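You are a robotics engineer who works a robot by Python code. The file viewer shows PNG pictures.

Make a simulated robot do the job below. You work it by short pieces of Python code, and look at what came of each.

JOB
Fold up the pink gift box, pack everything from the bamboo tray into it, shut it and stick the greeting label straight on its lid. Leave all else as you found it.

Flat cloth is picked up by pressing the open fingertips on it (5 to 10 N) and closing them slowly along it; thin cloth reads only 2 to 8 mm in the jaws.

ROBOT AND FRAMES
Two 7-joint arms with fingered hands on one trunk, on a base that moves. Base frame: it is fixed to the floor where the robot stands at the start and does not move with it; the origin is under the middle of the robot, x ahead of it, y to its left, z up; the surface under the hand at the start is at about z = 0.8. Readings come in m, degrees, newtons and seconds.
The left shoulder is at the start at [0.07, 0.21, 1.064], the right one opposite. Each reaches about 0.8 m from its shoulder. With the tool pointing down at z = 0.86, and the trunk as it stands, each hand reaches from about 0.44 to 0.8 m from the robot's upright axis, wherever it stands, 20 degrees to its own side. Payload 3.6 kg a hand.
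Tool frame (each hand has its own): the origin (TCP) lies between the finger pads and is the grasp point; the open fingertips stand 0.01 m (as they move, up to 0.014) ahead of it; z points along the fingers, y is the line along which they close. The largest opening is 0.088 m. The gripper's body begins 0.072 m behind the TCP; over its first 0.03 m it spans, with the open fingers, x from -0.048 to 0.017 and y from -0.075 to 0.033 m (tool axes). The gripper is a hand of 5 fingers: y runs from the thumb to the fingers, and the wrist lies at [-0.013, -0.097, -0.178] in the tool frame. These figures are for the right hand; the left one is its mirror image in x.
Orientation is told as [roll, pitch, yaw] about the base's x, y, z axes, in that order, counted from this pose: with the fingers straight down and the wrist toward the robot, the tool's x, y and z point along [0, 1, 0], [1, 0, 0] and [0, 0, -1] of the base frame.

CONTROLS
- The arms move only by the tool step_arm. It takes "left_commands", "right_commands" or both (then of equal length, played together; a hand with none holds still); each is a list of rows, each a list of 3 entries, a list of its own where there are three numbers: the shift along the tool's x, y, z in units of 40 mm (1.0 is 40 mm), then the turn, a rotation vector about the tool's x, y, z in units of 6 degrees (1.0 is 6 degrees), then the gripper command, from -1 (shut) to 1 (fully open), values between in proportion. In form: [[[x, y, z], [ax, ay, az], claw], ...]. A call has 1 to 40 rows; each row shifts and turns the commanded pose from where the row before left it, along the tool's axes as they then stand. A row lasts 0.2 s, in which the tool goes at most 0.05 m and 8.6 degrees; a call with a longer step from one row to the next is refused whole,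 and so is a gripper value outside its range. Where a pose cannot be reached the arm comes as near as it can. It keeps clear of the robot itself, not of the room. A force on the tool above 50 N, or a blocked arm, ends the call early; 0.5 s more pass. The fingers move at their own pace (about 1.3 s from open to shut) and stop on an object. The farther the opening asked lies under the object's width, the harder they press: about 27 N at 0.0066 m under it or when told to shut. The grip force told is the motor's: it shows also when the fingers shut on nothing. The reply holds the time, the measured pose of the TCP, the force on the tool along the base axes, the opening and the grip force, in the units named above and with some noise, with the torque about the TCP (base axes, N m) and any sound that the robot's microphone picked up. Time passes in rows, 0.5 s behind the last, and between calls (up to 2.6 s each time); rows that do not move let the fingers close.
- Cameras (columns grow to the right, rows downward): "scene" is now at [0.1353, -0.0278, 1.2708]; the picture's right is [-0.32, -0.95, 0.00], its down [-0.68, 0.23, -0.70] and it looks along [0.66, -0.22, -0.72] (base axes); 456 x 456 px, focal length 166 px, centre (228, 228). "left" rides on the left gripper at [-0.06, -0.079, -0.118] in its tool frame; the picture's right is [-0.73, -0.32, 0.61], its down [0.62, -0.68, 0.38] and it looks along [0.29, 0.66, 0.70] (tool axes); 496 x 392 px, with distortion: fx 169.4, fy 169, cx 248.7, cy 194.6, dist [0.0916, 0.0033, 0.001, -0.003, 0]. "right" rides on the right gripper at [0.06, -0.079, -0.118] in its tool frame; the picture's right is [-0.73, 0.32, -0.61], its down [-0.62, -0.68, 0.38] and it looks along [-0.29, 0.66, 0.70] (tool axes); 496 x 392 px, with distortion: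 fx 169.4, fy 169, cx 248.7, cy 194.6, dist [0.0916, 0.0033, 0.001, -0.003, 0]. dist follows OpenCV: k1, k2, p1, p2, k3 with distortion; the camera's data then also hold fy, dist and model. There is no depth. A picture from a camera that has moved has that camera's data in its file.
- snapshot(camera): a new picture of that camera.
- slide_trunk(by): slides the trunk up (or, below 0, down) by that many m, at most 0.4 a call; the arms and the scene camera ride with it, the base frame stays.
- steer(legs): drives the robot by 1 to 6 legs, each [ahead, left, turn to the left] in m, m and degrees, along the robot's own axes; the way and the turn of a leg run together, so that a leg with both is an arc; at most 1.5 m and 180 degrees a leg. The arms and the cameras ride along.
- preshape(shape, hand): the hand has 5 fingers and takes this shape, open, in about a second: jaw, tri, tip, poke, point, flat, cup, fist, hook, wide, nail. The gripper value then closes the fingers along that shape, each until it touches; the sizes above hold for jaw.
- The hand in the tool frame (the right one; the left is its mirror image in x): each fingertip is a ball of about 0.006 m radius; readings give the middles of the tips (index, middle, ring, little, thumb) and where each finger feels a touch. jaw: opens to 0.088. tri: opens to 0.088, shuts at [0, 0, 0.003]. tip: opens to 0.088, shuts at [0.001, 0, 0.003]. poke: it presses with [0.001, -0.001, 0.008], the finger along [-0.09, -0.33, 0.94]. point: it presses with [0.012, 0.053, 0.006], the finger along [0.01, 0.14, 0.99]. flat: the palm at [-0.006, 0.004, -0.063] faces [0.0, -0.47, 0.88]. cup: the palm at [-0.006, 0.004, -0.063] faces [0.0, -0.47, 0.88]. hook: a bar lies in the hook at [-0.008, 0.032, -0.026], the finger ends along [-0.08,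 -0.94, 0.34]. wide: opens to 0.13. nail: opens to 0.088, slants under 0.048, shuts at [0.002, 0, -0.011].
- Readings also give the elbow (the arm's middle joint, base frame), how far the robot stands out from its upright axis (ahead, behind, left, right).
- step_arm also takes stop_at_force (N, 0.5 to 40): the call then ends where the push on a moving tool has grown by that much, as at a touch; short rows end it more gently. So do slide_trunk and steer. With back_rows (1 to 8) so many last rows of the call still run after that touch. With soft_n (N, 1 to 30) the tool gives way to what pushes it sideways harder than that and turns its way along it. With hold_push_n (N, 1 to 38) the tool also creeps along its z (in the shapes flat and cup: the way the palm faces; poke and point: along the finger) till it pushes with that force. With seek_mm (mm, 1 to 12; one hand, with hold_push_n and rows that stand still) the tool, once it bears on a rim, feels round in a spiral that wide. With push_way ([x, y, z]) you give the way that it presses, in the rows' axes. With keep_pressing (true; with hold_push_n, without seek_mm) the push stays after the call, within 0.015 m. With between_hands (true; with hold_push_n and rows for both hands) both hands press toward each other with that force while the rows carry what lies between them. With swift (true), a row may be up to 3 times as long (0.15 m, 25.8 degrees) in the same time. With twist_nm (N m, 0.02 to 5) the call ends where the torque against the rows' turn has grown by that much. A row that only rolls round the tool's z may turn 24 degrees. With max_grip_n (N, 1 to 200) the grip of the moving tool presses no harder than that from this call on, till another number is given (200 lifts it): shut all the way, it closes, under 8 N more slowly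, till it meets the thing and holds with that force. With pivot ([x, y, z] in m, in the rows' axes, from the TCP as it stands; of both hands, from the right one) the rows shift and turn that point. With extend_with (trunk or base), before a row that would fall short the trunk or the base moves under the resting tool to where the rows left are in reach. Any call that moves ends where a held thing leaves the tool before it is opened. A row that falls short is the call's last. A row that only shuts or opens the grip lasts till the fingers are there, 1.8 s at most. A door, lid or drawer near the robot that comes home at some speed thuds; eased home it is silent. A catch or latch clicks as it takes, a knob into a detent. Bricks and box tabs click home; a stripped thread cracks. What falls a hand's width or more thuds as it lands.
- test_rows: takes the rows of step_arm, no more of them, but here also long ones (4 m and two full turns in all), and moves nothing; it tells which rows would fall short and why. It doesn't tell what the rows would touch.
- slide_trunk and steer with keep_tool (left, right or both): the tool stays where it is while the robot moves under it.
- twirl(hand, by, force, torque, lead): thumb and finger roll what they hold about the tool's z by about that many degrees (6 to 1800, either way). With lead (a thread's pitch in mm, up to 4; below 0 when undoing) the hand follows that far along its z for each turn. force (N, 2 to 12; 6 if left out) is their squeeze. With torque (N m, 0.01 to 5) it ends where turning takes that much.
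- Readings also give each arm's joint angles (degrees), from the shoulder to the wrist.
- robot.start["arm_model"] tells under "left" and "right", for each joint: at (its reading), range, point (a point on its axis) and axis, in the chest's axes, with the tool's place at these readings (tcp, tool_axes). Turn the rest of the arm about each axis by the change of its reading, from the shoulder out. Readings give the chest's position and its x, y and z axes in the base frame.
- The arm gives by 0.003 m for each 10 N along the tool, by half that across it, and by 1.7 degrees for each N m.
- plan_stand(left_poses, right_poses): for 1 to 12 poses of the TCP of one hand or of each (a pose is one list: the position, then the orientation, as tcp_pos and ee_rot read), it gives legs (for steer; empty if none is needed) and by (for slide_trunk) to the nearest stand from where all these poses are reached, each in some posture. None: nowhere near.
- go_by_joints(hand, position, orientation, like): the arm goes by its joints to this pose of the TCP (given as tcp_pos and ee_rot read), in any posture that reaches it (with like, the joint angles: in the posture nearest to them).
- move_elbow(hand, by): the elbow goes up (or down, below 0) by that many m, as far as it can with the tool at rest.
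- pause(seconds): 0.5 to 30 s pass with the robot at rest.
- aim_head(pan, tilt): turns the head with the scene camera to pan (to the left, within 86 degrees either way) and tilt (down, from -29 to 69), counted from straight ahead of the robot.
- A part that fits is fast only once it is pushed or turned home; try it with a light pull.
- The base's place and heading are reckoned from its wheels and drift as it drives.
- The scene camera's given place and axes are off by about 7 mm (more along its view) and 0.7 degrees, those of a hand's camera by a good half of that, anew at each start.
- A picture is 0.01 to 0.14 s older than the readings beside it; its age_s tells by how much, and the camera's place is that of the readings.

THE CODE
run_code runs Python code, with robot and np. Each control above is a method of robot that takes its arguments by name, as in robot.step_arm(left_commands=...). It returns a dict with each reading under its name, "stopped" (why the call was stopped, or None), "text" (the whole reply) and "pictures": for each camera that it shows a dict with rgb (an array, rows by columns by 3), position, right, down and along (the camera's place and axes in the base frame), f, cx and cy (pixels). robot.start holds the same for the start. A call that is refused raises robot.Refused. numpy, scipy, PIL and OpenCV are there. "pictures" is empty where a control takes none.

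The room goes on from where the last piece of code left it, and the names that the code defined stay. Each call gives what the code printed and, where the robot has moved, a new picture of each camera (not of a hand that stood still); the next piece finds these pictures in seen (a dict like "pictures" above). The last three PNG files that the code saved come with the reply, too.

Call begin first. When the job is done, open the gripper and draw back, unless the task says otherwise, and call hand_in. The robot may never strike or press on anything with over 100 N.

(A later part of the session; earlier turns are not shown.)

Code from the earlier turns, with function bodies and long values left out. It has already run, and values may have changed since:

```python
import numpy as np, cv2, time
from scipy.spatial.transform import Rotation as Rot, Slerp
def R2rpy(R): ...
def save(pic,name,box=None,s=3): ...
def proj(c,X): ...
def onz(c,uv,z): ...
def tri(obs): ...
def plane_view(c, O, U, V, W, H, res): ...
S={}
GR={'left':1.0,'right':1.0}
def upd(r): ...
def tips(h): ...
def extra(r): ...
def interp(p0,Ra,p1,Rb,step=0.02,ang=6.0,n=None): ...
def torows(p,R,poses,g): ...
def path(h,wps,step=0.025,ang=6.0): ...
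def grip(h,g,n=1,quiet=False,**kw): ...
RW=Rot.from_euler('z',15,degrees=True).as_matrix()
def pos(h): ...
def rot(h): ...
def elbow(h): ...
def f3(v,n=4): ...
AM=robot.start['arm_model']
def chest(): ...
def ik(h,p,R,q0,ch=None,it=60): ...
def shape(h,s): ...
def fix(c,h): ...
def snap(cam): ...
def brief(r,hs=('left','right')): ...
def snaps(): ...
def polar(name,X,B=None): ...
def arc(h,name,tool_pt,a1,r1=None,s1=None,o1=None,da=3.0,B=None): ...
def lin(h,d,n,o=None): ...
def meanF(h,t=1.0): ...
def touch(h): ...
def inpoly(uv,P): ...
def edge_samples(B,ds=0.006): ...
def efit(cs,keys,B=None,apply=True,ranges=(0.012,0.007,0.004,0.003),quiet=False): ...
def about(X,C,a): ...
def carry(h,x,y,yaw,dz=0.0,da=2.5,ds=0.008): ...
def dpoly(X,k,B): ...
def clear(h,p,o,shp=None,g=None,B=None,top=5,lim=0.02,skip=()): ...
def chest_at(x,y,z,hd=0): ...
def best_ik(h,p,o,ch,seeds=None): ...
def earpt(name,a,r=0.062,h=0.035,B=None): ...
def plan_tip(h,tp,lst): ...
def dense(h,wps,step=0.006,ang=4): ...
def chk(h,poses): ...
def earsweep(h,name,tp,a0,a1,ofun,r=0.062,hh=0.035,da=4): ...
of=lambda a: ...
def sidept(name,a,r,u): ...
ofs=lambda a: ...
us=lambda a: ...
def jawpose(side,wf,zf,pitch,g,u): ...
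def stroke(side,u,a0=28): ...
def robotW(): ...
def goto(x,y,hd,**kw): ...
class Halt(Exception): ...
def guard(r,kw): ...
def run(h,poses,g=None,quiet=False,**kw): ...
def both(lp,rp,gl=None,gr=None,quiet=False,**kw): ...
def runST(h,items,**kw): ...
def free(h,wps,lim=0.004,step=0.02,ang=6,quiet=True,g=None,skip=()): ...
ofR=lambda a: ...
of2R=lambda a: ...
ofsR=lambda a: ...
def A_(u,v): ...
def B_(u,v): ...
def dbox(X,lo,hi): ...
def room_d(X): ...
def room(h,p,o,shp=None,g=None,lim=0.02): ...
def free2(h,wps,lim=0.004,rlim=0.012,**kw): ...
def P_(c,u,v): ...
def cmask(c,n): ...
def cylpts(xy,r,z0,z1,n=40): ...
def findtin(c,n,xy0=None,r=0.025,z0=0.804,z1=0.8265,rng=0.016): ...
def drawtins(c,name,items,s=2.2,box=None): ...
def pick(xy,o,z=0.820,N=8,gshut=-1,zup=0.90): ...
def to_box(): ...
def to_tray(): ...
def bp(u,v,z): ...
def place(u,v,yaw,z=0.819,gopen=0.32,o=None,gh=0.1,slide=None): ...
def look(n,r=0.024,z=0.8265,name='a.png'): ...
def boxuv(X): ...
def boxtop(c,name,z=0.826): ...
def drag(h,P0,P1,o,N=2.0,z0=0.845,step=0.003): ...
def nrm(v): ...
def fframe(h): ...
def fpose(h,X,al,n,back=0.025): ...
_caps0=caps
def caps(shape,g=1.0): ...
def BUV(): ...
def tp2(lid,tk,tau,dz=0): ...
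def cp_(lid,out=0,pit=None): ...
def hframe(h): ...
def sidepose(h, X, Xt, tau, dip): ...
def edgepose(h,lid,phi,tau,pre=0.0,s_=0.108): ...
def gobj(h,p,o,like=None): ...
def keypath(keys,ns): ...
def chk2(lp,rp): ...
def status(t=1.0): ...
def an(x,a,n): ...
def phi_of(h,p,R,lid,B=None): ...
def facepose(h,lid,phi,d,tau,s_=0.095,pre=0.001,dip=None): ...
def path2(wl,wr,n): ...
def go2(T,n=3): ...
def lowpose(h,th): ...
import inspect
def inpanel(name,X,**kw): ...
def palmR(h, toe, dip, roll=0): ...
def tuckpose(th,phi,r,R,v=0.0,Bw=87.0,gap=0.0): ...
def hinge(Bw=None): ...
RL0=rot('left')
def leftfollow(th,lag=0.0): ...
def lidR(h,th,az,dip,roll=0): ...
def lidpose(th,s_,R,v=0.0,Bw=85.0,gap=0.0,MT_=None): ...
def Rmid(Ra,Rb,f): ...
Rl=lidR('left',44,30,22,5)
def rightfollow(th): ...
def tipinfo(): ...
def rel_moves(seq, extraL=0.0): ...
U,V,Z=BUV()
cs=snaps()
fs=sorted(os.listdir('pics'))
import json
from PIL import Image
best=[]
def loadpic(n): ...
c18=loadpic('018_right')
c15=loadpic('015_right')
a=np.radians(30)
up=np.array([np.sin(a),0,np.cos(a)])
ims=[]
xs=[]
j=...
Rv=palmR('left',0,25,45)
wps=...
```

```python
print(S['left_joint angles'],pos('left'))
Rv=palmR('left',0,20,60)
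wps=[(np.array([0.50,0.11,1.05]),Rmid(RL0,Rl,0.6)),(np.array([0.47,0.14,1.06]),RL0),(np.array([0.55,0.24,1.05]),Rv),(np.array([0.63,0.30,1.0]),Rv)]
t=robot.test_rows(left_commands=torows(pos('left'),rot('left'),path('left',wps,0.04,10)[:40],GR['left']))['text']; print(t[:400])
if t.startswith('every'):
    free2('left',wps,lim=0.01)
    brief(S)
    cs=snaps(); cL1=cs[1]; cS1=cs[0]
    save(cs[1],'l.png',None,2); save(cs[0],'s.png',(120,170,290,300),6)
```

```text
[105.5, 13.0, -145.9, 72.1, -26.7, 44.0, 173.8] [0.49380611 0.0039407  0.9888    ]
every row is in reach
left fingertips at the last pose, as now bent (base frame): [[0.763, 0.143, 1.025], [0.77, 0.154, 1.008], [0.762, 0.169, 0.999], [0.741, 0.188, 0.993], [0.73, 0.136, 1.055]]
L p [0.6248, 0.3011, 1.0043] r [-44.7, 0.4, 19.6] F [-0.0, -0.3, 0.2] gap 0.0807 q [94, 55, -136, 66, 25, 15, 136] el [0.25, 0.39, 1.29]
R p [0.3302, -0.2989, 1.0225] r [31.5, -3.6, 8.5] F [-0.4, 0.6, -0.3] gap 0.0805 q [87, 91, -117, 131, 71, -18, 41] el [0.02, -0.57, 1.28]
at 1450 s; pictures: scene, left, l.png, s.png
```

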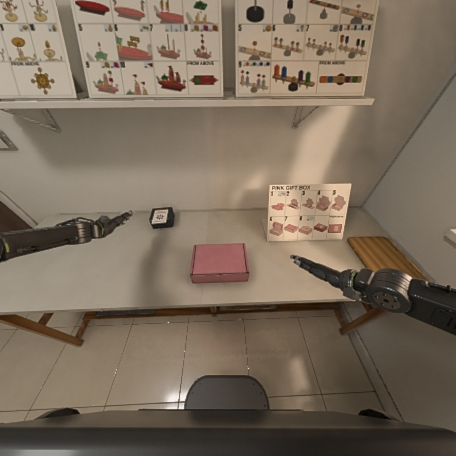

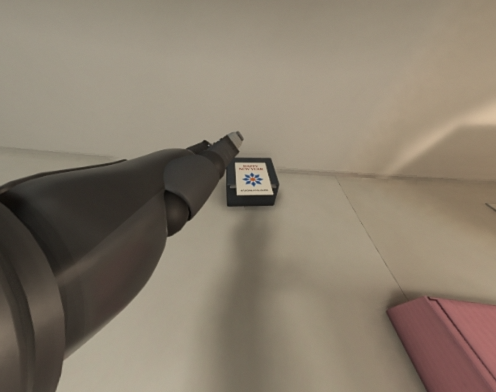

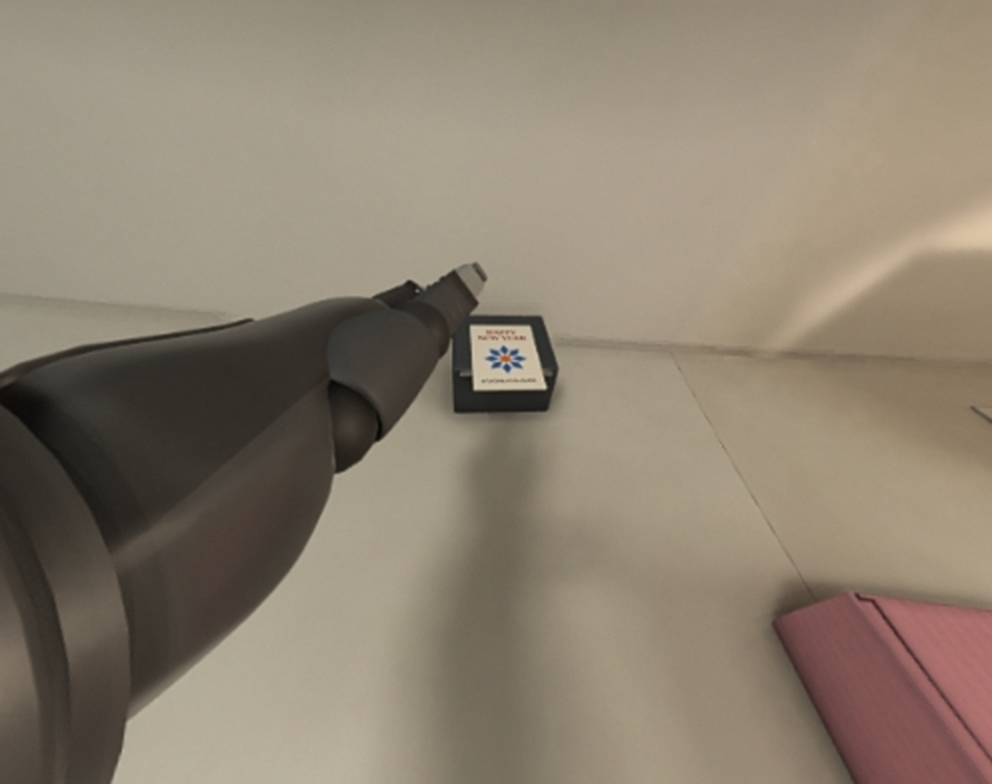

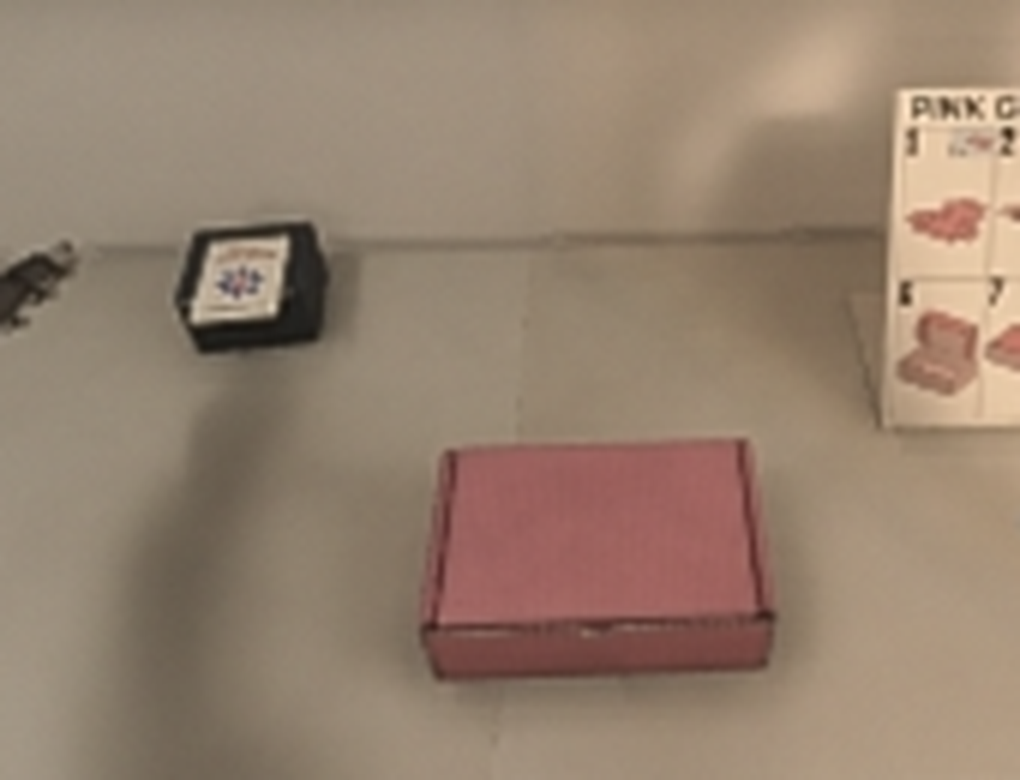

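```python
views=[cL1]
for p,R in (((0.73,0.38,0.97),palmR('left',0,20,60)),((0.72,0.22,1.0),palmR('left',-12,15,40)),((0.68,0.39,0.87),palmR('left',0,8,70))):
    try:
        free2('left',[(np.array(p),R)],lim=0.01); robot.pause(seconds=0.5); views.append(snap('left')); print(f3(views[-1]['position']),S['left_joint angles'],elbow('left'))
    except Halt as e: print(e)
for c,n in zip(views[1:],'abc'): save(c,n+'.png',None,2)
```

```text
left hand would fall short: row 2, 3, 4 (row 2: the arm is stretched; short by 0.004 m and 0.0 degrees; no clear posture reaches the last pose from here; it does with the base 0.071 m ahead and 0.071 to the left and the trunk moved by -0.15; with extend_with the robot looks for a place from which the rows are in reach)
left fingertips at the last pose, as now bent (base frame): [[0.886, 0.192, 0.9
[0.6368, 0.1825, 1.1069] [94.4, 28.6, -147.0, 52.4, 31.8, -4.9, 140.5] [0.32531804 0.2749678  1.2963    ]
left hand would fall short: row 3, 4, 5, 6 (row 3: the arm is stretched; short by 0.008 m and 1.0 degrees; the last pose is in reach with the trunk moved by -0.25 m; with extend_with the robot looks for a place from which the rows are in reach)
left fingertips at the last pose, as now bent (base frame): [[0.834, 0.226, 0.9], [0.843, 0.233, 0.882], [0.836, 0.245, 0.868], [0.816, 0.261, 0.856], [0.7
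at 1453 s; pictures: scene, left, a.png
```

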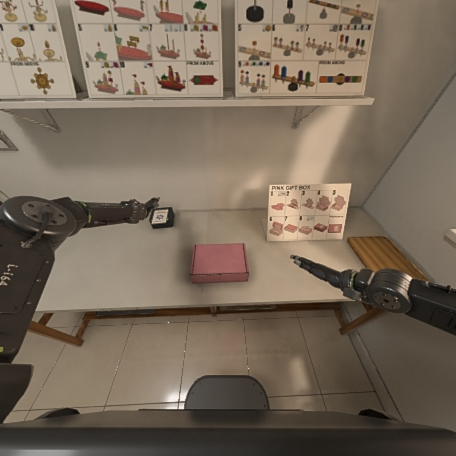

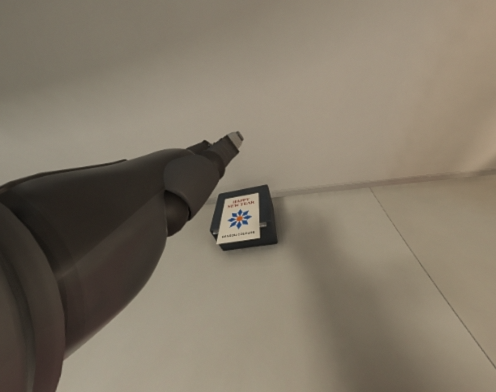

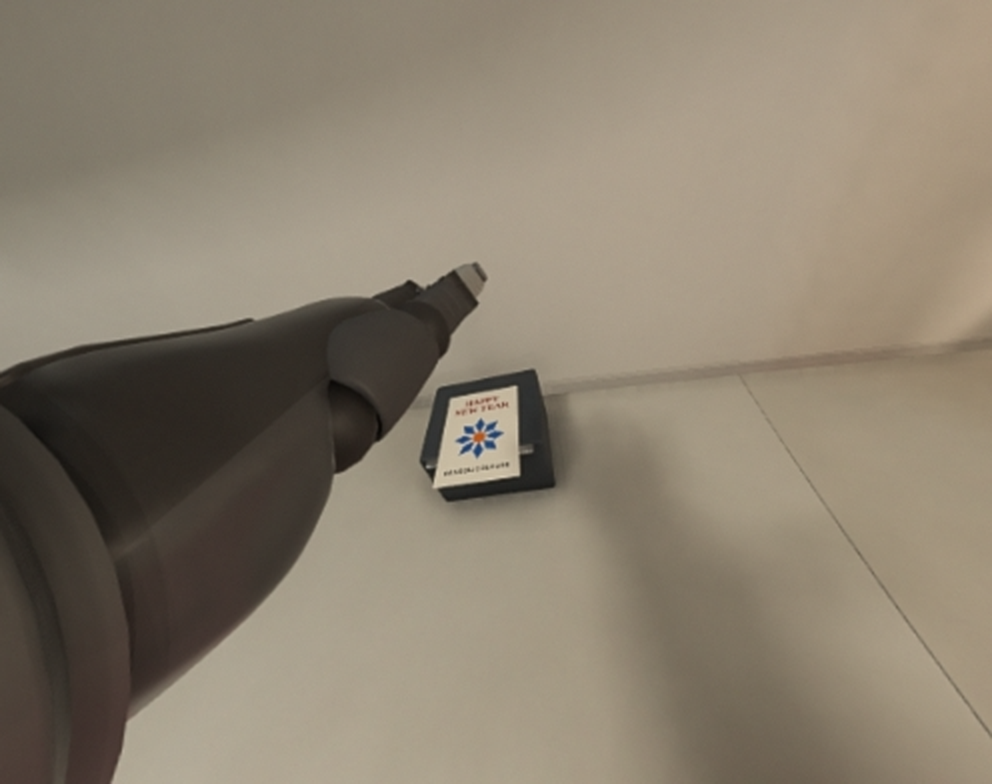

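```python
cS=snap('scene'); print(cS['position'],chest()[0])
for z in (0.1,0.2,0.3): print(z,f3(onz(cS,(228,375),z)),f3(onz(cS,(187,400),z)))
print(robot.start['stands out'])
def pinchR(yaw=0,dip=0,roll=0):
    # tool z forward, tool y down (thumb on top)
    R=np.c_[[0,-1,0],[0,0,-1],[1,0,0]].astype(float)
    return Rot.from_euler('ZYX',[yaw,dip,roll],degrees=True).as_matrix()@R
seeds=[[60,55,-80,110,50,-45,30],[10,30,-30,100,-40,-20,30],[20,50,-70,100,-20,-40,80],[70,40,-90,80,110,-40,-50],[0,20,0,100,60,0,-60],[30,20,0,70,0,30,0],[30,20,0,70,-90,30,0],[30,20,0,70,90,-30,0],[30,20,-30,70,90,-30,-90]]
def allik(h,p,R,ch):
    rg=np.array(AM[h]['range']); out=[]
    for q0 in seeds:
        q,e,pts=ik(h,p,R,q0,ch)
        if e<2e-3: out.append((round(np.minimum(q-rg[:,0],rg[:,1]-q).min()),f3(q,0)))
    return sorted(out,reverse=True)[:4]
I3=np.eye(3)
for cx,cy,cz in ((0.07,0.03,1.15),(0.07,0.03,1.2),(0.10,0.03,1.2)):
    print(cx,cy,cz,allik('left',np.array([0.81,0.26,0.865]),pinchR(),(np.array([cx,cy,cz]),I3)))
for cx,cy,cz in ((-0.04,-0.15,1.2),(-0.04,-0.08,1.2),(-0.04,-0.08,1.3),(0.0,-0.1,1.3)):
    print(cx,cy,cz,allik('left',np.array([0.495,-0.068,0.915]),pinchR(0,20),(np.array([cx,cy,cz]),I3)))
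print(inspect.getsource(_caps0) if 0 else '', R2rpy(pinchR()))
```

```text
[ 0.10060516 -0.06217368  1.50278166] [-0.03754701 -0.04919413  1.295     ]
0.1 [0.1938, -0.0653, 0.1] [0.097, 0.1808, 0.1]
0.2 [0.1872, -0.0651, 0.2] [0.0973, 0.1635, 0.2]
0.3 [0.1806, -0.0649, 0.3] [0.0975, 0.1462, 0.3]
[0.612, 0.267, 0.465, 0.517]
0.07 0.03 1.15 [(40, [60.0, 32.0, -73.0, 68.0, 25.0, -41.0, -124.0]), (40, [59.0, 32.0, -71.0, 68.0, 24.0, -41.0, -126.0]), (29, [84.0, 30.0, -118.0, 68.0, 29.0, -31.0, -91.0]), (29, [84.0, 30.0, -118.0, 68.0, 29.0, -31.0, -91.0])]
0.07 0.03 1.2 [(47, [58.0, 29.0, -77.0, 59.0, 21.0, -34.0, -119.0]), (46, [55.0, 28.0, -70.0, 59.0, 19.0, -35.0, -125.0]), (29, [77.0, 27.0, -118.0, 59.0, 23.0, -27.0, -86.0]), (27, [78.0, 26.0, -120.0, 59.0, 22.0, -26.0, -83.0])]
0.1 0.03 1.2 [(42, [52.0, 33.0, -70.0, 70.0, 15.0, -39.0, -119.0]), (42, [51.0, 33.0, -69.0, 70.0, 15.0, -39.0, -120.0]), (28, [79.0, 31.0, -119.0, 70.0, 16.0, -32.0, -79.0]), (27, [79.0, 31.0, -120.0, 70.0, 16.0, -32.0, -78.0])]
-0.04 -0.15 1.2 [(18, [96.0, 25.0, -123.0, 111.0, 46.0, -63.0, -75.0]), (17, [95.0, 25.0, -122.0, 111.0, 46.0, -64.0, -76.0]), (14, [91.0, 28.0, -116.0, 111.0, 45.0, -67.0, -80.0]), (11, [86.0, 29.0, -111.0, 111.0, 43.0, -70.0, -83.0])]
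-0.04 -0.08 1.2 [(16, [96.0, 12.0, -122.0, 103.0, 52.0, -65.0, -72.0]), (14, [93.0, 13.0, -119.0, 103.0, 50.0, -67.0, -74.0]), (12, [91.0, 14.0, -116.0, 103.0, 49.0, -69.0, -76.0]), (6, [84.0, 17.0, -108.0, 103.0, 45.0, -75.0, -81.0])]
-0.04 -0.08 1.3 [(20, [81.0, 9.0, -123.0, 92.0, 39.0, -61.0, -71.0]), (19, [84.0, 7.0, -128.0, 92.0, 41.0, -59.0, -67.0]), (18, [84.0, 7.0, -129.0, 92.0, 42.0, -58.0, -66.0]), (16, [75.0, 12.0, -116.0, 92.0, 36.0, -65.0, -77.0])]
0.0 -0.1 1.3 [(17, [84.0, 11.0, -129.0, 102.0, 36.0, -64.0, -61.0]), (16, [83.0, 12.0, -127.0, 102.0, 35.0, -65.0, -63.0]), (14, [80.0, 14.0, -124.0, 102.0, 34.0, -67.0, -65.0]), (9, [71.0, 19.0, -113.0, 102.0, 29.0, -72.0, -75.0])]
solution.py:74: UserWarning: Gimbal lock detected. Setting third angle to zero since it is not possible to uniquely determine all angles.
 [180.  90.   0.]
at 1453 s; pictures: none, as the robot has not moved
```

```python
free2('right',[(np.array([0.30,-0.36,1.12]),palmR('right',25,20,45))],lim=0.01)
free2('left',[(np.array([0.55,0.24,1.10]),palmR('left',-10,10,60))],lim=0.01)
shape('left','tri')
wps=[(np.array([0.55,0.24,1.09]),palmR('left',-10,10,100)),(np.array([0.55,0.24,1.08]),pinchR(0,0,-35)),(np.array([0.55,0.24,1.07]),pinchR(0,0,0))]
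print([round(np.degrees(np.linalg.norm(Rot.from_matrix(a[1]@b[1].T).as_rotvec()))) for a,b in zip(wps,[(0,rot('left'))]+wps[:-1])])
t=robot.test_rows(left_commands=torows(pos('left'),rot('left'),path('left',wps,0.04,8)[:40],GR['left']))['text']; print(t[:300])
```

```text
[40, 127, 35]
left hand would fall short: row 20, 21 (row 20: joint 6, 7 at its end (1 is at the shoulder); short by 0.0 m and 3.0 degrees; another posture of the arm reaches the last pose; with extend_with the robot looks for a place from which the rows are in reach)
left fingertips at the last pose, as now bent
at 1459 s; pictures: scene, right, left
```

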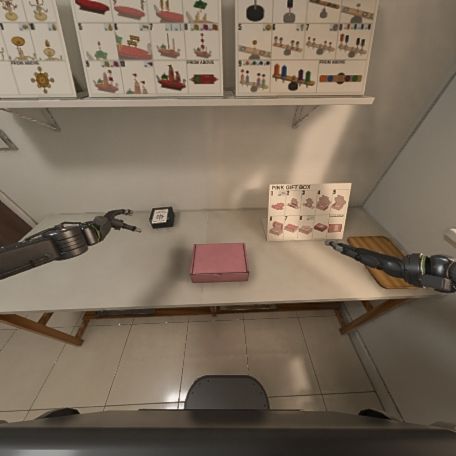

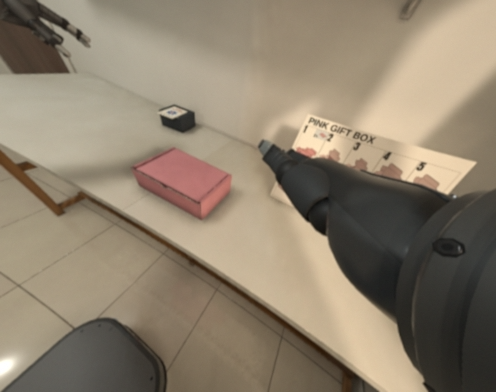

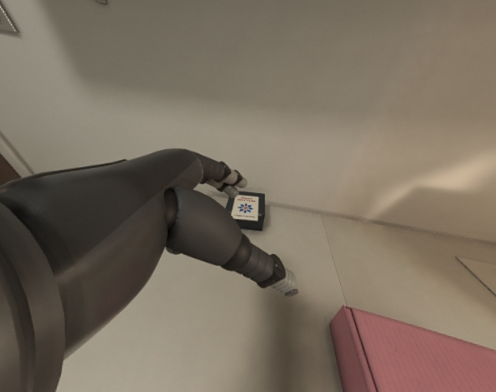

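```python
print(allik('left',np.array([0.60,0.24,1.05]),pinchR(0,5),chest()))
gobj('left',[0.60,0.24,1.05],pinchR(0,5),like=[70,30,-100,90,25,-45,-90])
imgs=[]
for sh in ('tri','tip'):
    shape('left',sh)
    for g in (-0.5,-1):
        grip('left',g,n=3,quiet=True,max_grip_n=8); print(sh,g,S['left_finger_gap'],S['left_fingertips'])
    cl=snap('left'); cr=snap('right')
    imgs.append(cl)
    save(cl,'a.png' if sh=='tri' else 'b.png',None,2)
    grip('left',1,n=2,quiet=True)
save(cr,'c.png',None,2)
```

```text
[(35, [89.0, 60.0, -112.0, 103.0, 31.0, -43.0, -101.0]), (31, [91.0, 60.0, -116.0, 103.0, 31.0, -42.0, -99.0]), (30, [92.0, 60.0, -117.0, 103.0, 31.0, -42.0, -99.0]), (27, [50.0, 60.0, -62.0, 103.0, 31.0, -54.0, -124.0])]
L p [0.6002, 0.2397, 1.0495] r [-0.4, 85.1, 179.6] F [1.2, -1.1, 0.0] gap 0.0846 q [82, 62, -103, 104, 32, -46, -106] el [0.22, 0.4, 1.26]
tri -0.5 0.023 [[-0.0071, 0.016, 0.003], [0.0065, 0.0166, 0.0032], [0.0203, -0.0056, -0.0466], [0.0311, -0.0066, -0.0517], [-0.0004, -0.0171, 0.002]]
tri -1 0.0001 [[-0.0069, 0.0015, 0.0033], [0.0073, 0.0005, 0.0028], [0.021, -0.0057, -0.05], [0.0299, -0.0073, -0.0544], [0.0003, -0.0033, 0.0017]]
tip -0.5 0.0241 [[-0.0005, 0.0166, 0.0031], [0.0067, -0.0025, -0.0391], [0.0205, -0.0057, -0.0465], [0.0297, -0.0071, -0.0526], [-0.0007, -0.0181, 0.0019]]
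tip -1 0.0 [[-0.0006, 0.0041, 0.0034], [0.007, -0.0027, -0.0462], [0.0207, -0.0069, -0.0509], [0.0296, -0.0067, -0.0556], [0.0008, -0.0041, 0.0021]]
at 1480 s; pictures: scene, left, a.png, b.png, c.png
```

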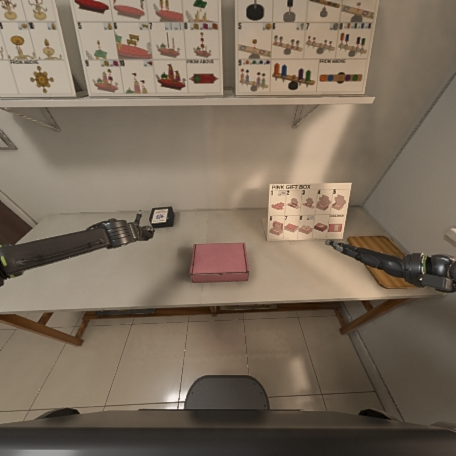

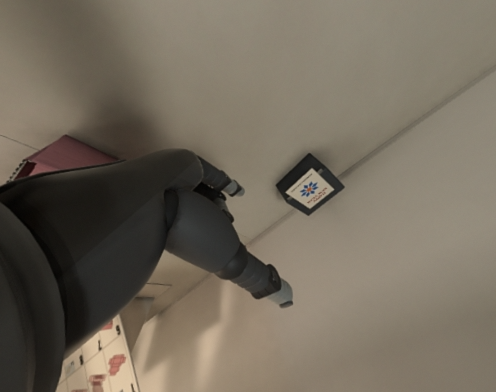

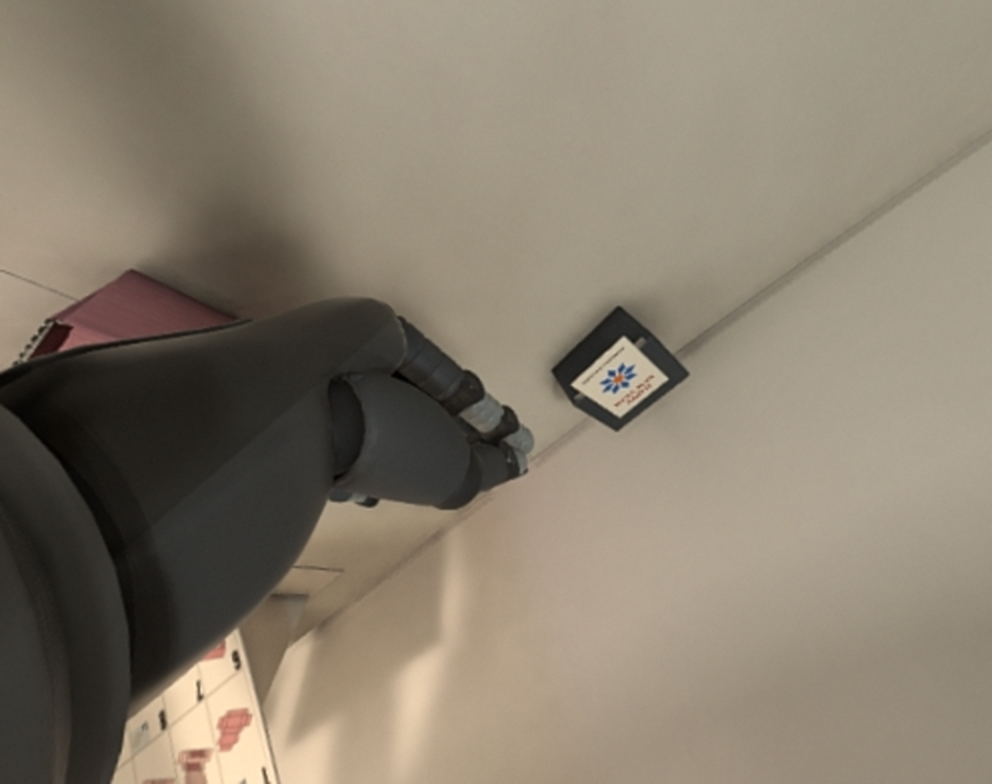

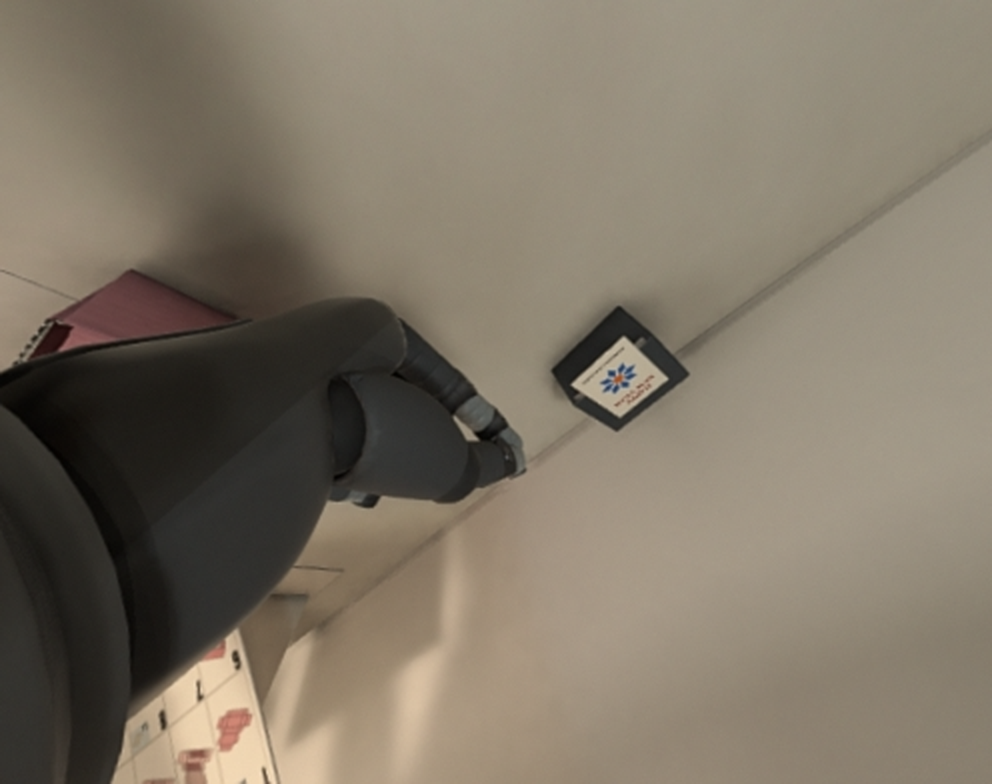

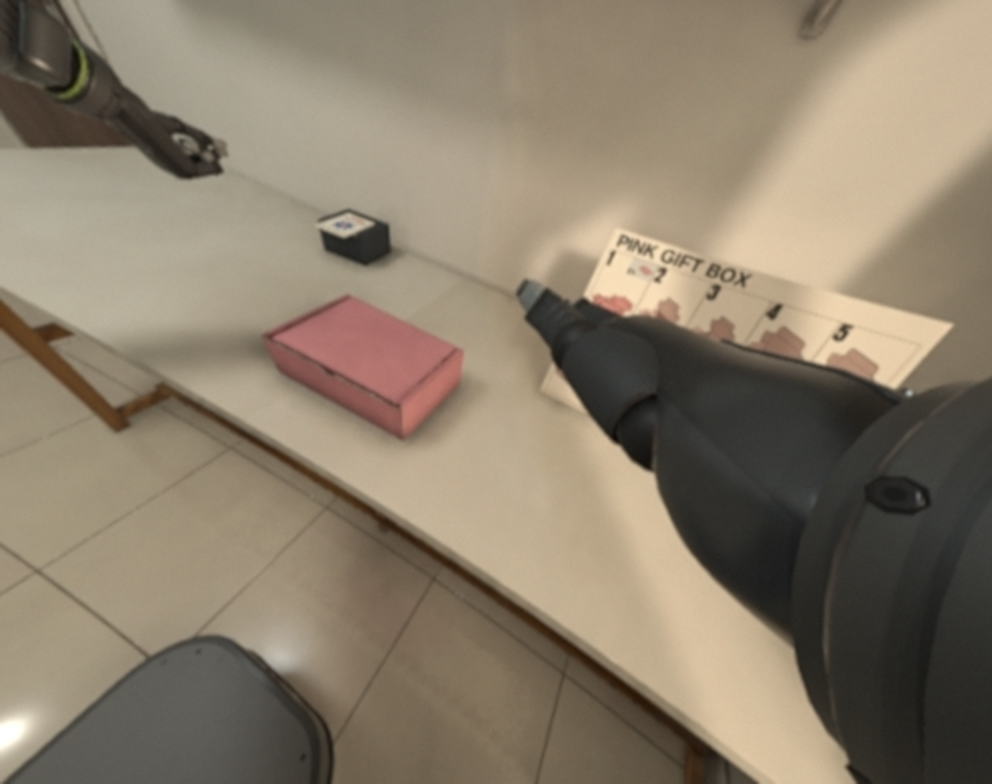

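```python
shape('left','tri'); grip('left',-0.4,n=3,quiet=True)
goto(0.07,0.02,robotW()[2])
r=upd(robot.slide_trunk(by=-0.08)); brief(r)
views=[]
for p,R in (((0.74,0.29,0.93),pinchR(0,5)),((0.76,0.18,0.93),pinchR(0,5)),((0.74,0.24,0.86),pinchR(0,0))):
    try:
        free2('left',[(np.array(p),R)],lim=0.01); upd(robot.pause(seconds=0.5)); views.append(snap('left')); print(f3(views[-1]['position']),S['left_joint angles'],elbow('left'))
    except Halt as e: print(e)
for c,n in zip(views,'abc'): save(c,n+'.png',None,2)
```

```text
robot [0.066, 0.02, -3.1] None chest [0.071, 0.018, 1.292]
L p [0.7101, 0.3079, 0.9708] r [-0.3, 85.0, 179.6] F [-0.1, 1.0, 0.3] gap 0.0276 q [82, 62, -103, 104, 32, -46, -106] el [0.33, 0.47, 1.18]
R p [0.4098, -0.2938, 1.0404] r [31.6, -3.9, 8.7] F [0.7, 0.3, -0.5] gap 0.0805 q [98, 110, -103, 133, 109, -42, 10] el [0.04, -0.49, 1.2]
[0.6375, 0.3438, 1.0122] [77.2, 54.0, -102.9, 93.2, 28.6, -42.2, -102.7] [0.36227825 0.4484449  1.1602    ]
[0.6565, 0.2339, 1.0126] [75.9, 38.0, -100.3, 87.5, 27.8, -52.0, -98.1] [0.41164081 0.37781419 1.1451    ]
[0.6314, 0.295, 0.9312] [64.3, 43.5, -99.5, 84.2, 7.3, -42.5, -86.6] [0.37752356 0.40159428 1.1009    ]
at 1495 s; pictures: scene, right, left, a.png, b.png, c.png
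```

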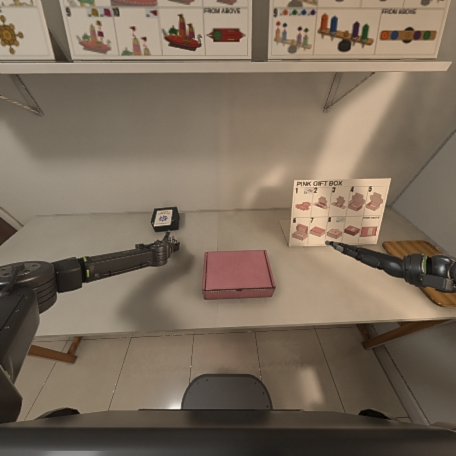

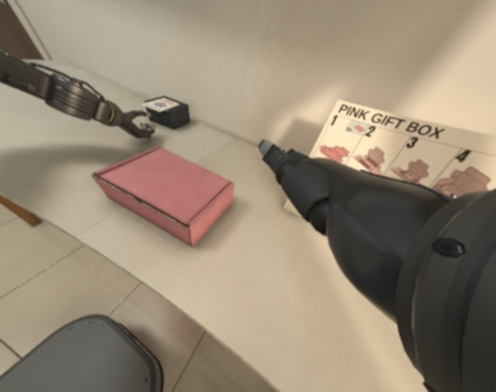

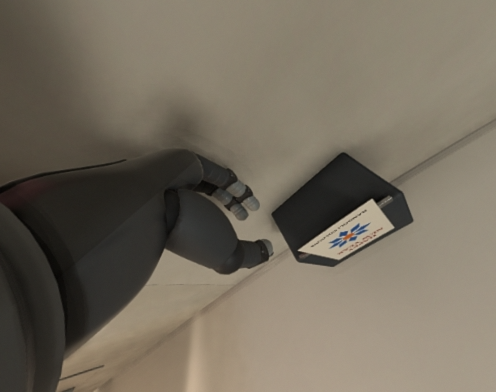

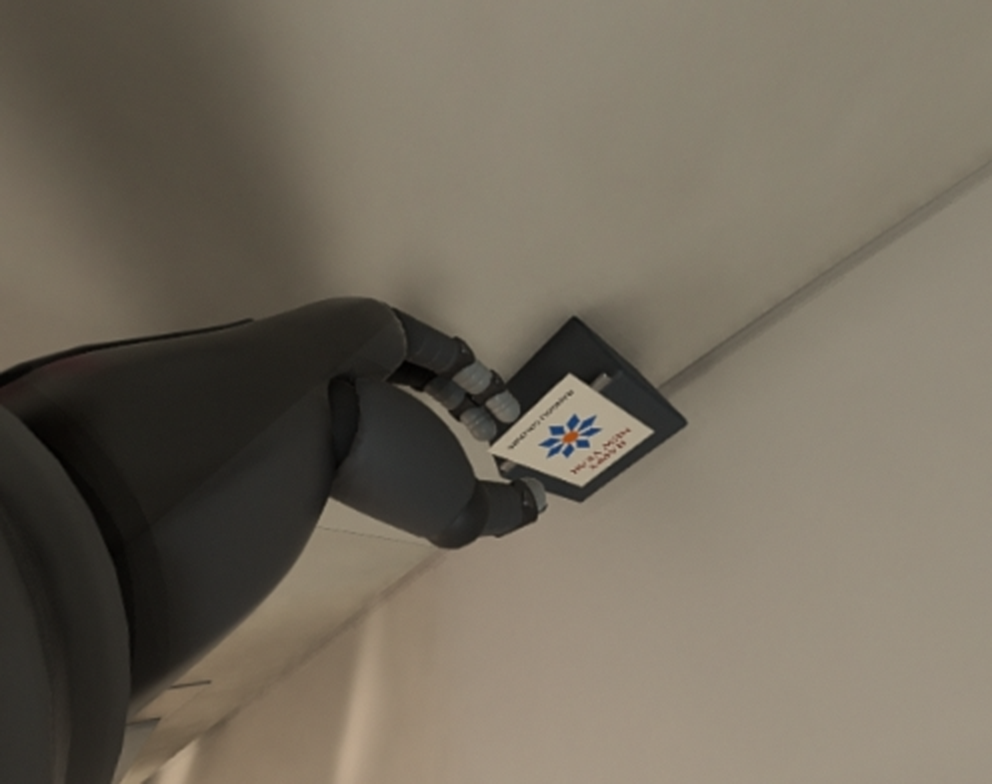

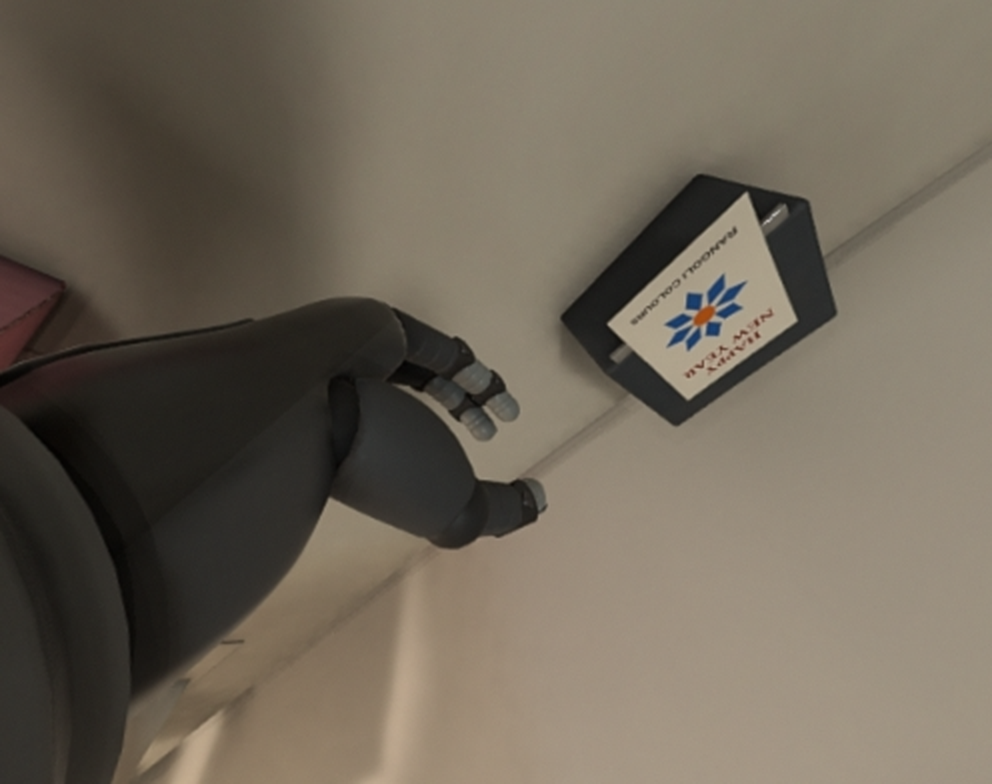

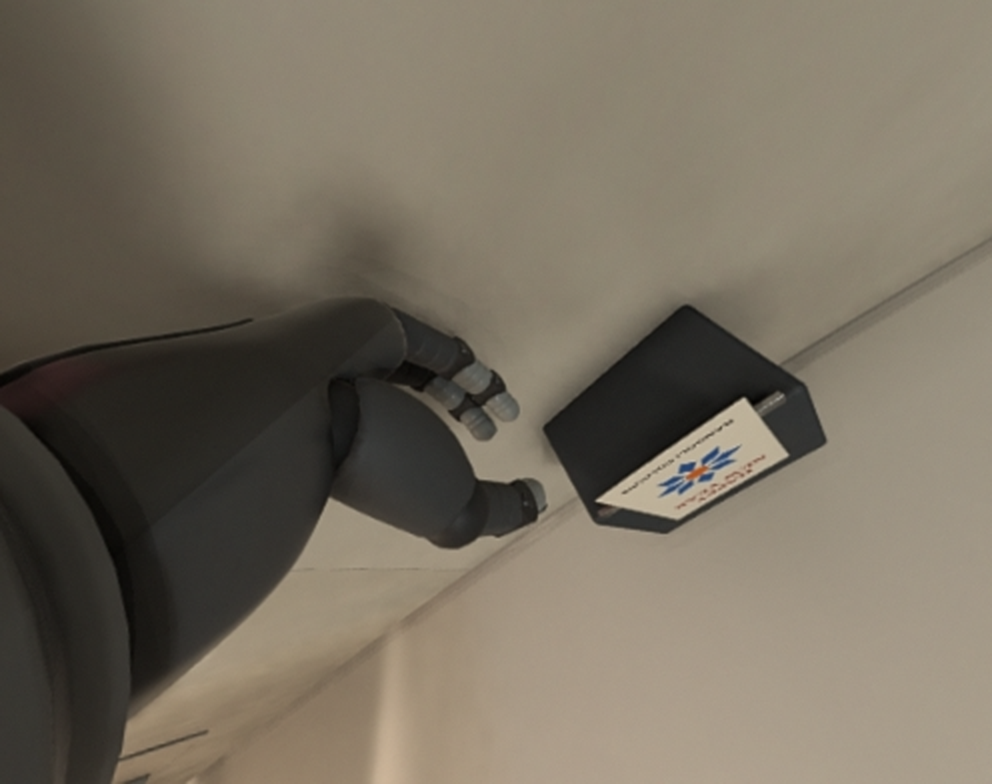

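```python
import cv2
from scipy.optimize import least_squares
from scipy.ndimage import map_coordinates, gaussian_filter
def h2(p): return (p[0]/2-0.25,p[1]/2-0.25)
obs={'NL':[(569,373),(748,193),(745,396)],'NR':[(490,451),(607,321),(595,500)],'FR':[(583,488),(687,400),(677,521)],'FL':[(656,430),(797,320),(790,455)],
 'dFBL':[(575,317),(700,175),(686,305)],'dFBR':[None,(561,317),(543,429)],'dFTL':[None,(806,198),(802,385)],'dFTR':[None,(607,373),(595,521)],'dBTL':[(688,422),(836,313),(827,441)],'dBTR':[(583,501),(677,426),(667,533)],
 'barL':[(607,376),(786,208),(782,397)]}
TP={}
for k,v in obs.items():
    r_=tri([(c,h2(p)) for c,p in zip(views,v) if p]); TP[k]=r_[0] if isinstance(r_,tuple) else r_; print(k,r_)
print('width',np.linalg.norm(TP['NL']-TP['NR']),np.linalg.norm(TP['FL']-TP['FR']),'length',np.linalg.norm(TP['NL']-TP['FL']),np.linalg.norm(TP['NR']-TP['FR']))
```

```text
NL (array([0.79005193, 0.32212067, 0.87337211]), [array([0.9, 0.3]), array([-0.2, -1.2]), array([-1.2,  0.5])])
NR (array([0.79710081, 0.24637652, 0.8730153 ]), [array([-0.8, -0.1]), array([0.8, 0.5]), array([ 0.1, -0.6])])
FR (array([0.91219978, 0.25518975, 0.87390707]), [array([-0.3, -0. ]), array([0.7, 0.2]), array([-0.3, -0.3])])
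FL (array([0.90584763, 0.33330356, 0.87295101]), [array([0. , 0.6]), array([ 0.9, -0.4]), array([-0.9, -0.6])])
dFBL (array([0.82335474, 0.34593795, 0.79949951]), [array([ 0.1, -0.1]), array([ 0. , -0.1]), array([-0.2,  0.2])])
dFBR (array([0.83238933, 0.22841501, 0.80021892]), [array([ 0.3, -0. ]), array([-0.3, -0. ])])
dFTL (array([0.8213382 , 0.34570386, 0.87068583]), [array([ 0.2, -0.1]), array([-0.2, -0. ])])
dFTR (array([0.83531583, 0.22771064, 0.86941369]), [array([ 0.4, -0. ]), array([-0.5, -0.1])])
dBTL (array([0.92792948, 0.35564842, 0.87111594]), [array([0.3, 0.5]), array([ 0.6, -0.6]), array([-1.1, -0.3])])
dBTR (array([0.94271087, 0.23890208, 0.87036204]), [array([-0. ,  0.7]), array([ 0.8, -0.3]), array([-0.9, -0.7])])
barL (array([0.81527741, 0.33599904, 0.87245507]), [array([0.3, 0.4]), array([-0.1, -0.5]), array([-0.4, -0.2])])
width 0.07607226857209194 0.07837749318143743 length 0.11633520208339734 0.11543933804243378
at 1495 s; pictures: none, as the robot has not moved
```

```python
LW,LL_=0.077,0.116
def labcorners(C,R):
    return [C+R@np.array([a*LL_/2,b*LW/2,0]) for a,b in ((-1,1),(-1,-1),(1,-1),(1,1))]   # NL NR FR FL
def labfit(cams,C,R,free_=(0,1,2,3,4,5),rngs=(4,2.5,1.5),skip=None,thr=6,quiet=False):
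    C=np.array(C,float); R=np.array(R)
    G=[gaussian_filter(c['rgb'][:,:,1].astype(float),0.5) for c in cams]
    for rg in rngs:
        M=[]
        for c,g in zip(cams,G):
            K=labcorners(np.zeros(3),np.eye(3)); cen=np.array(proj(c,C)).ravel()
            for e in range(4):
                a,b=K[e],K[(e+1)%4]
                for t in np.linspace(0.06,0.94,23):
                    X=a+(b-a)*t
                    if skip is not None and skip(X): continue
                    p=np.array(proj(c,C+R@X)).ravel(); q=np.array(proj(c,C+R@(X+(b-a)*0.01))).ravel(); d=(q-p)/np.linalg.norm(q-p); n=np.array([d[1],-d[0]])
                    if n@(p-cen)<0: n=-n
                    s=np.arange(-rg,rg+0.01,0.25); P=p[None]+s[:,None]*n
                    f=lambda o: map_coordinates(g,[(P[:,1]+o*n[1]),(P[:,0]+o*n[0])],order=1,mode='nearest')
                    gr=f(-0.6)-f(0.6); j=np.argmax(gr)
                    if gr[j]>thr and 0<j<len(s)-1: M.append((c,X,P[j],n))
        def res(x):
            y=np.zeros(6); y[list(free_)]=x; R2=Rot.from_rotvec(y[3:]).as_matrix()@R
            return np.array([(np.array(proj(c,C+y[:3]+R2@X)).ravel()-p)@n for c,X,p,n in M])
        o=least_squares(res,np.zeros(len(free_)),loss='cauchy',f_scale=0.5,x_scale=[0.001 if i<3 else 0.02 for i in free_])
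        y=np.zeros(6); y[list(free_)]=o.x; C=C+y[:3]; R=Rot.from_rotvec(y[3:]).as_matrix()@R
    if not quiet: print('label',f3(C,4),'yaw,pitch,roll',f3(Rot.from_matrix(R).as_euler('ZYX',degrees=True),2),'n',len(M),'med',round(float(np.median(np.abs(o.fun))),2))
    return C,R
LC0=np.mean([TP[k] for k in ('NL','NR','FR','FL')],0); LR0=Rot.from_euler('z',4.9,degrees=True).as_matrix()
LC0,LR0=labfit(views,LC0,LR0)
lyaw=Rot.from_matrix(LR0).as_euler('ZYX',degrees=True)[0]; ld=np.array([np.cos(np.radians(lyaw)),np.sin(np.radians(lyaw)),0])
NE=LC0-ld*LL_/2; NE[2]=LC0[2]
Rg=pinchR(lyaw,0)
free2('left',[(np.array([0.74,0.275,0.875]),Rg),(NE-ld*0.02,Rg)],lim=0.01); upd(robot.pause(seconds=0.5))
c=snap('left'); C1,R1=labfit([c],LC0,LR0,free_=(0,1,2,5))
print('label near edge in tool',f3(rot('left').T@(C1-R1[:,0]*LL_/2-pos('left')),4),S['left_fingertips'])
def drawlab(c,name,C,R,box=None,s=3,hands=('left',)):
    im=cv2.resize(c['rgb'],None,fx=s,fy=s,interpolation=cv2.INTER_CUBIC); K=labcorners(C,R)
    for e in range(4):
        P=np.array([np.array(proj(c,K[e]+(K[(e+1)%4]-K[e])*t)).ravel() for t in np.linspace(0,1,10)])
        cv2.polylines(im,[np.int32((P+0.5)*s*16-8)],False,(0,255,255),1,cv2.LINE_AA,4)
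    for h in hands:
        for t in tips(h): p=(np.array(proj(c,t)).ravel()+0.5)*s; cv2.circle(im,(int(p[0]),int(p[1])),3,(255,255,0),1)
    if box: im=im[box[1]*s:box[3]*s,box[0]*s:box[2]*s]
    Image.fromarray(im).save(name)
drawlab(c,'a.png',C1,R1,(170,110,420,330),4)
```

```text
label [0.8504, 0.2888, 0.8736] yaw,pitch,roll [5.15, -0.08, 0.06] n 276 med 0.26
label [0.8508, 0.2881, 0.8741] yaw,pitch,roll [5.13, -0.08, 0.06] n 74 med 0.04
label near edge in tool [0.0011, 0.0002, 0.0197] [[-0.0071, 0.0185, 0.0027], [0.008, 0.0184, 0.0028], [0.0211, -0.0058, -0.0471], [0.03, -0.0063, -0.0523], [0.0005, -0.02, 0.0023]]
at 1497 s; pictures: scene, left, a.png
```

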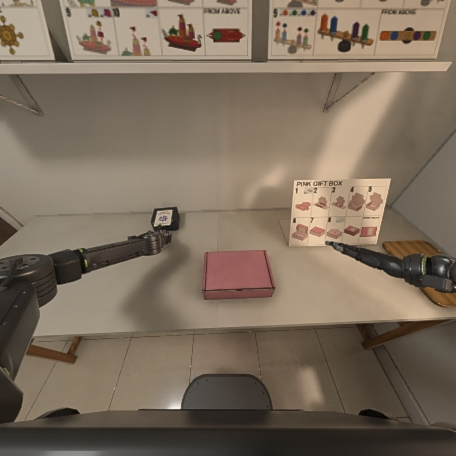

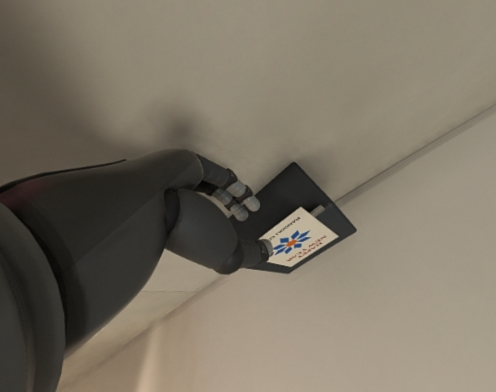

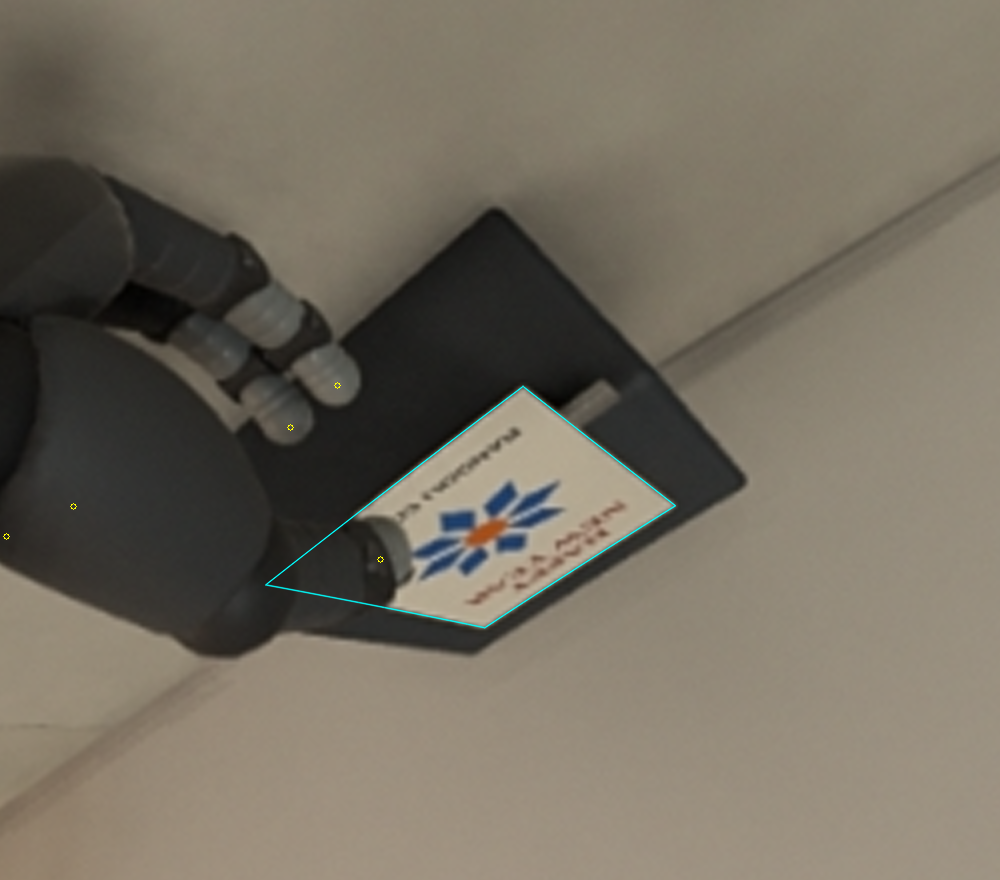

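```python
NE=C1-R1[:,0]*LL_/2; NE[2]=0.8736
Pg=NE+ld*0.0105
r=run('left',interp(pos('left'),rot('left'),Pg,Rg,n=6),quiet=True,stop_at_force=2); print(S.get('stopped'),f3(pos('left')-Pg,4))
grip('left',-0.8,n=3,quiet=True,max_grip_n=12)
r=grip('left',-1,n=4,max_grip_n=12)
r=upd(robot.pause(seconds=0.6)); print(f3(meanF('left'),2),touch('left'),S['left_finger_gap'],S['left_grip_force'],S['left_fingertips'],extra(r))
c=snap('left'); C2,R2_=labfit([c],C1,R1)
drawlab(c,'a.png',C2,R2_,(170,110,420,330),4)
cr=snap('right'); save(cr,'b.png',(100,70,220,160),8)
```

```text
None [0.0016, -0.0016, -0.0007]
L p [0.8052, 0.2827, 0.8747] r [179.6, 89.7, 5.1] F [2.2, 1.2, 2.6] gap 0.0002 q [69, 38, -101, 66, 17, -35, -92] el [0.4, 0.38, 1.11]
   >> ['left_mean force: [0.82, 0.1, 1.64]', 'left_touch: [[-0.0064, -0.0011, 0.0029], [0.0075, -0.0005, 0.0019], -, -, [0.0006, -0.0018, 0.0018]]', 'right_mean force: [0.0, -0.06, -0.06]']
[1.79, 0.41, 2.82] ['left_touch: [[-0.0072, -0.0015, 0.0029], [0.0095, -0.0008, 0.0019], -, -, [0.0011, -0.0015, 0.0015]]'] 0.0002 11.8 [[-0.0075, 0.0035, 0.0027], [0.0086, 0.0032, 0.0023], [0.0212, -0.0034, -0.0539], [0.0312, -0.0059, -0.0586], [0.0004, -0.0062, 0.0017]] ['left_mean force: [1.46, 0.28, 2.51]', 'left_touch: [[-0.0071, -0.0012, 0.0026], [0.0091, -0.0007, 0.002], -, -, [0.0007, -0.0023, 0.002]]', 'right_mean force: [0.32, -0.34, -0.05]']
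label [0.8503, 0.2889, 0.8738] yaw,pitch,roll [5.19, -0.11, 0.19] n 77 med 0.04
at 1503 s; pictures: scene, left, a.png, b.png
```

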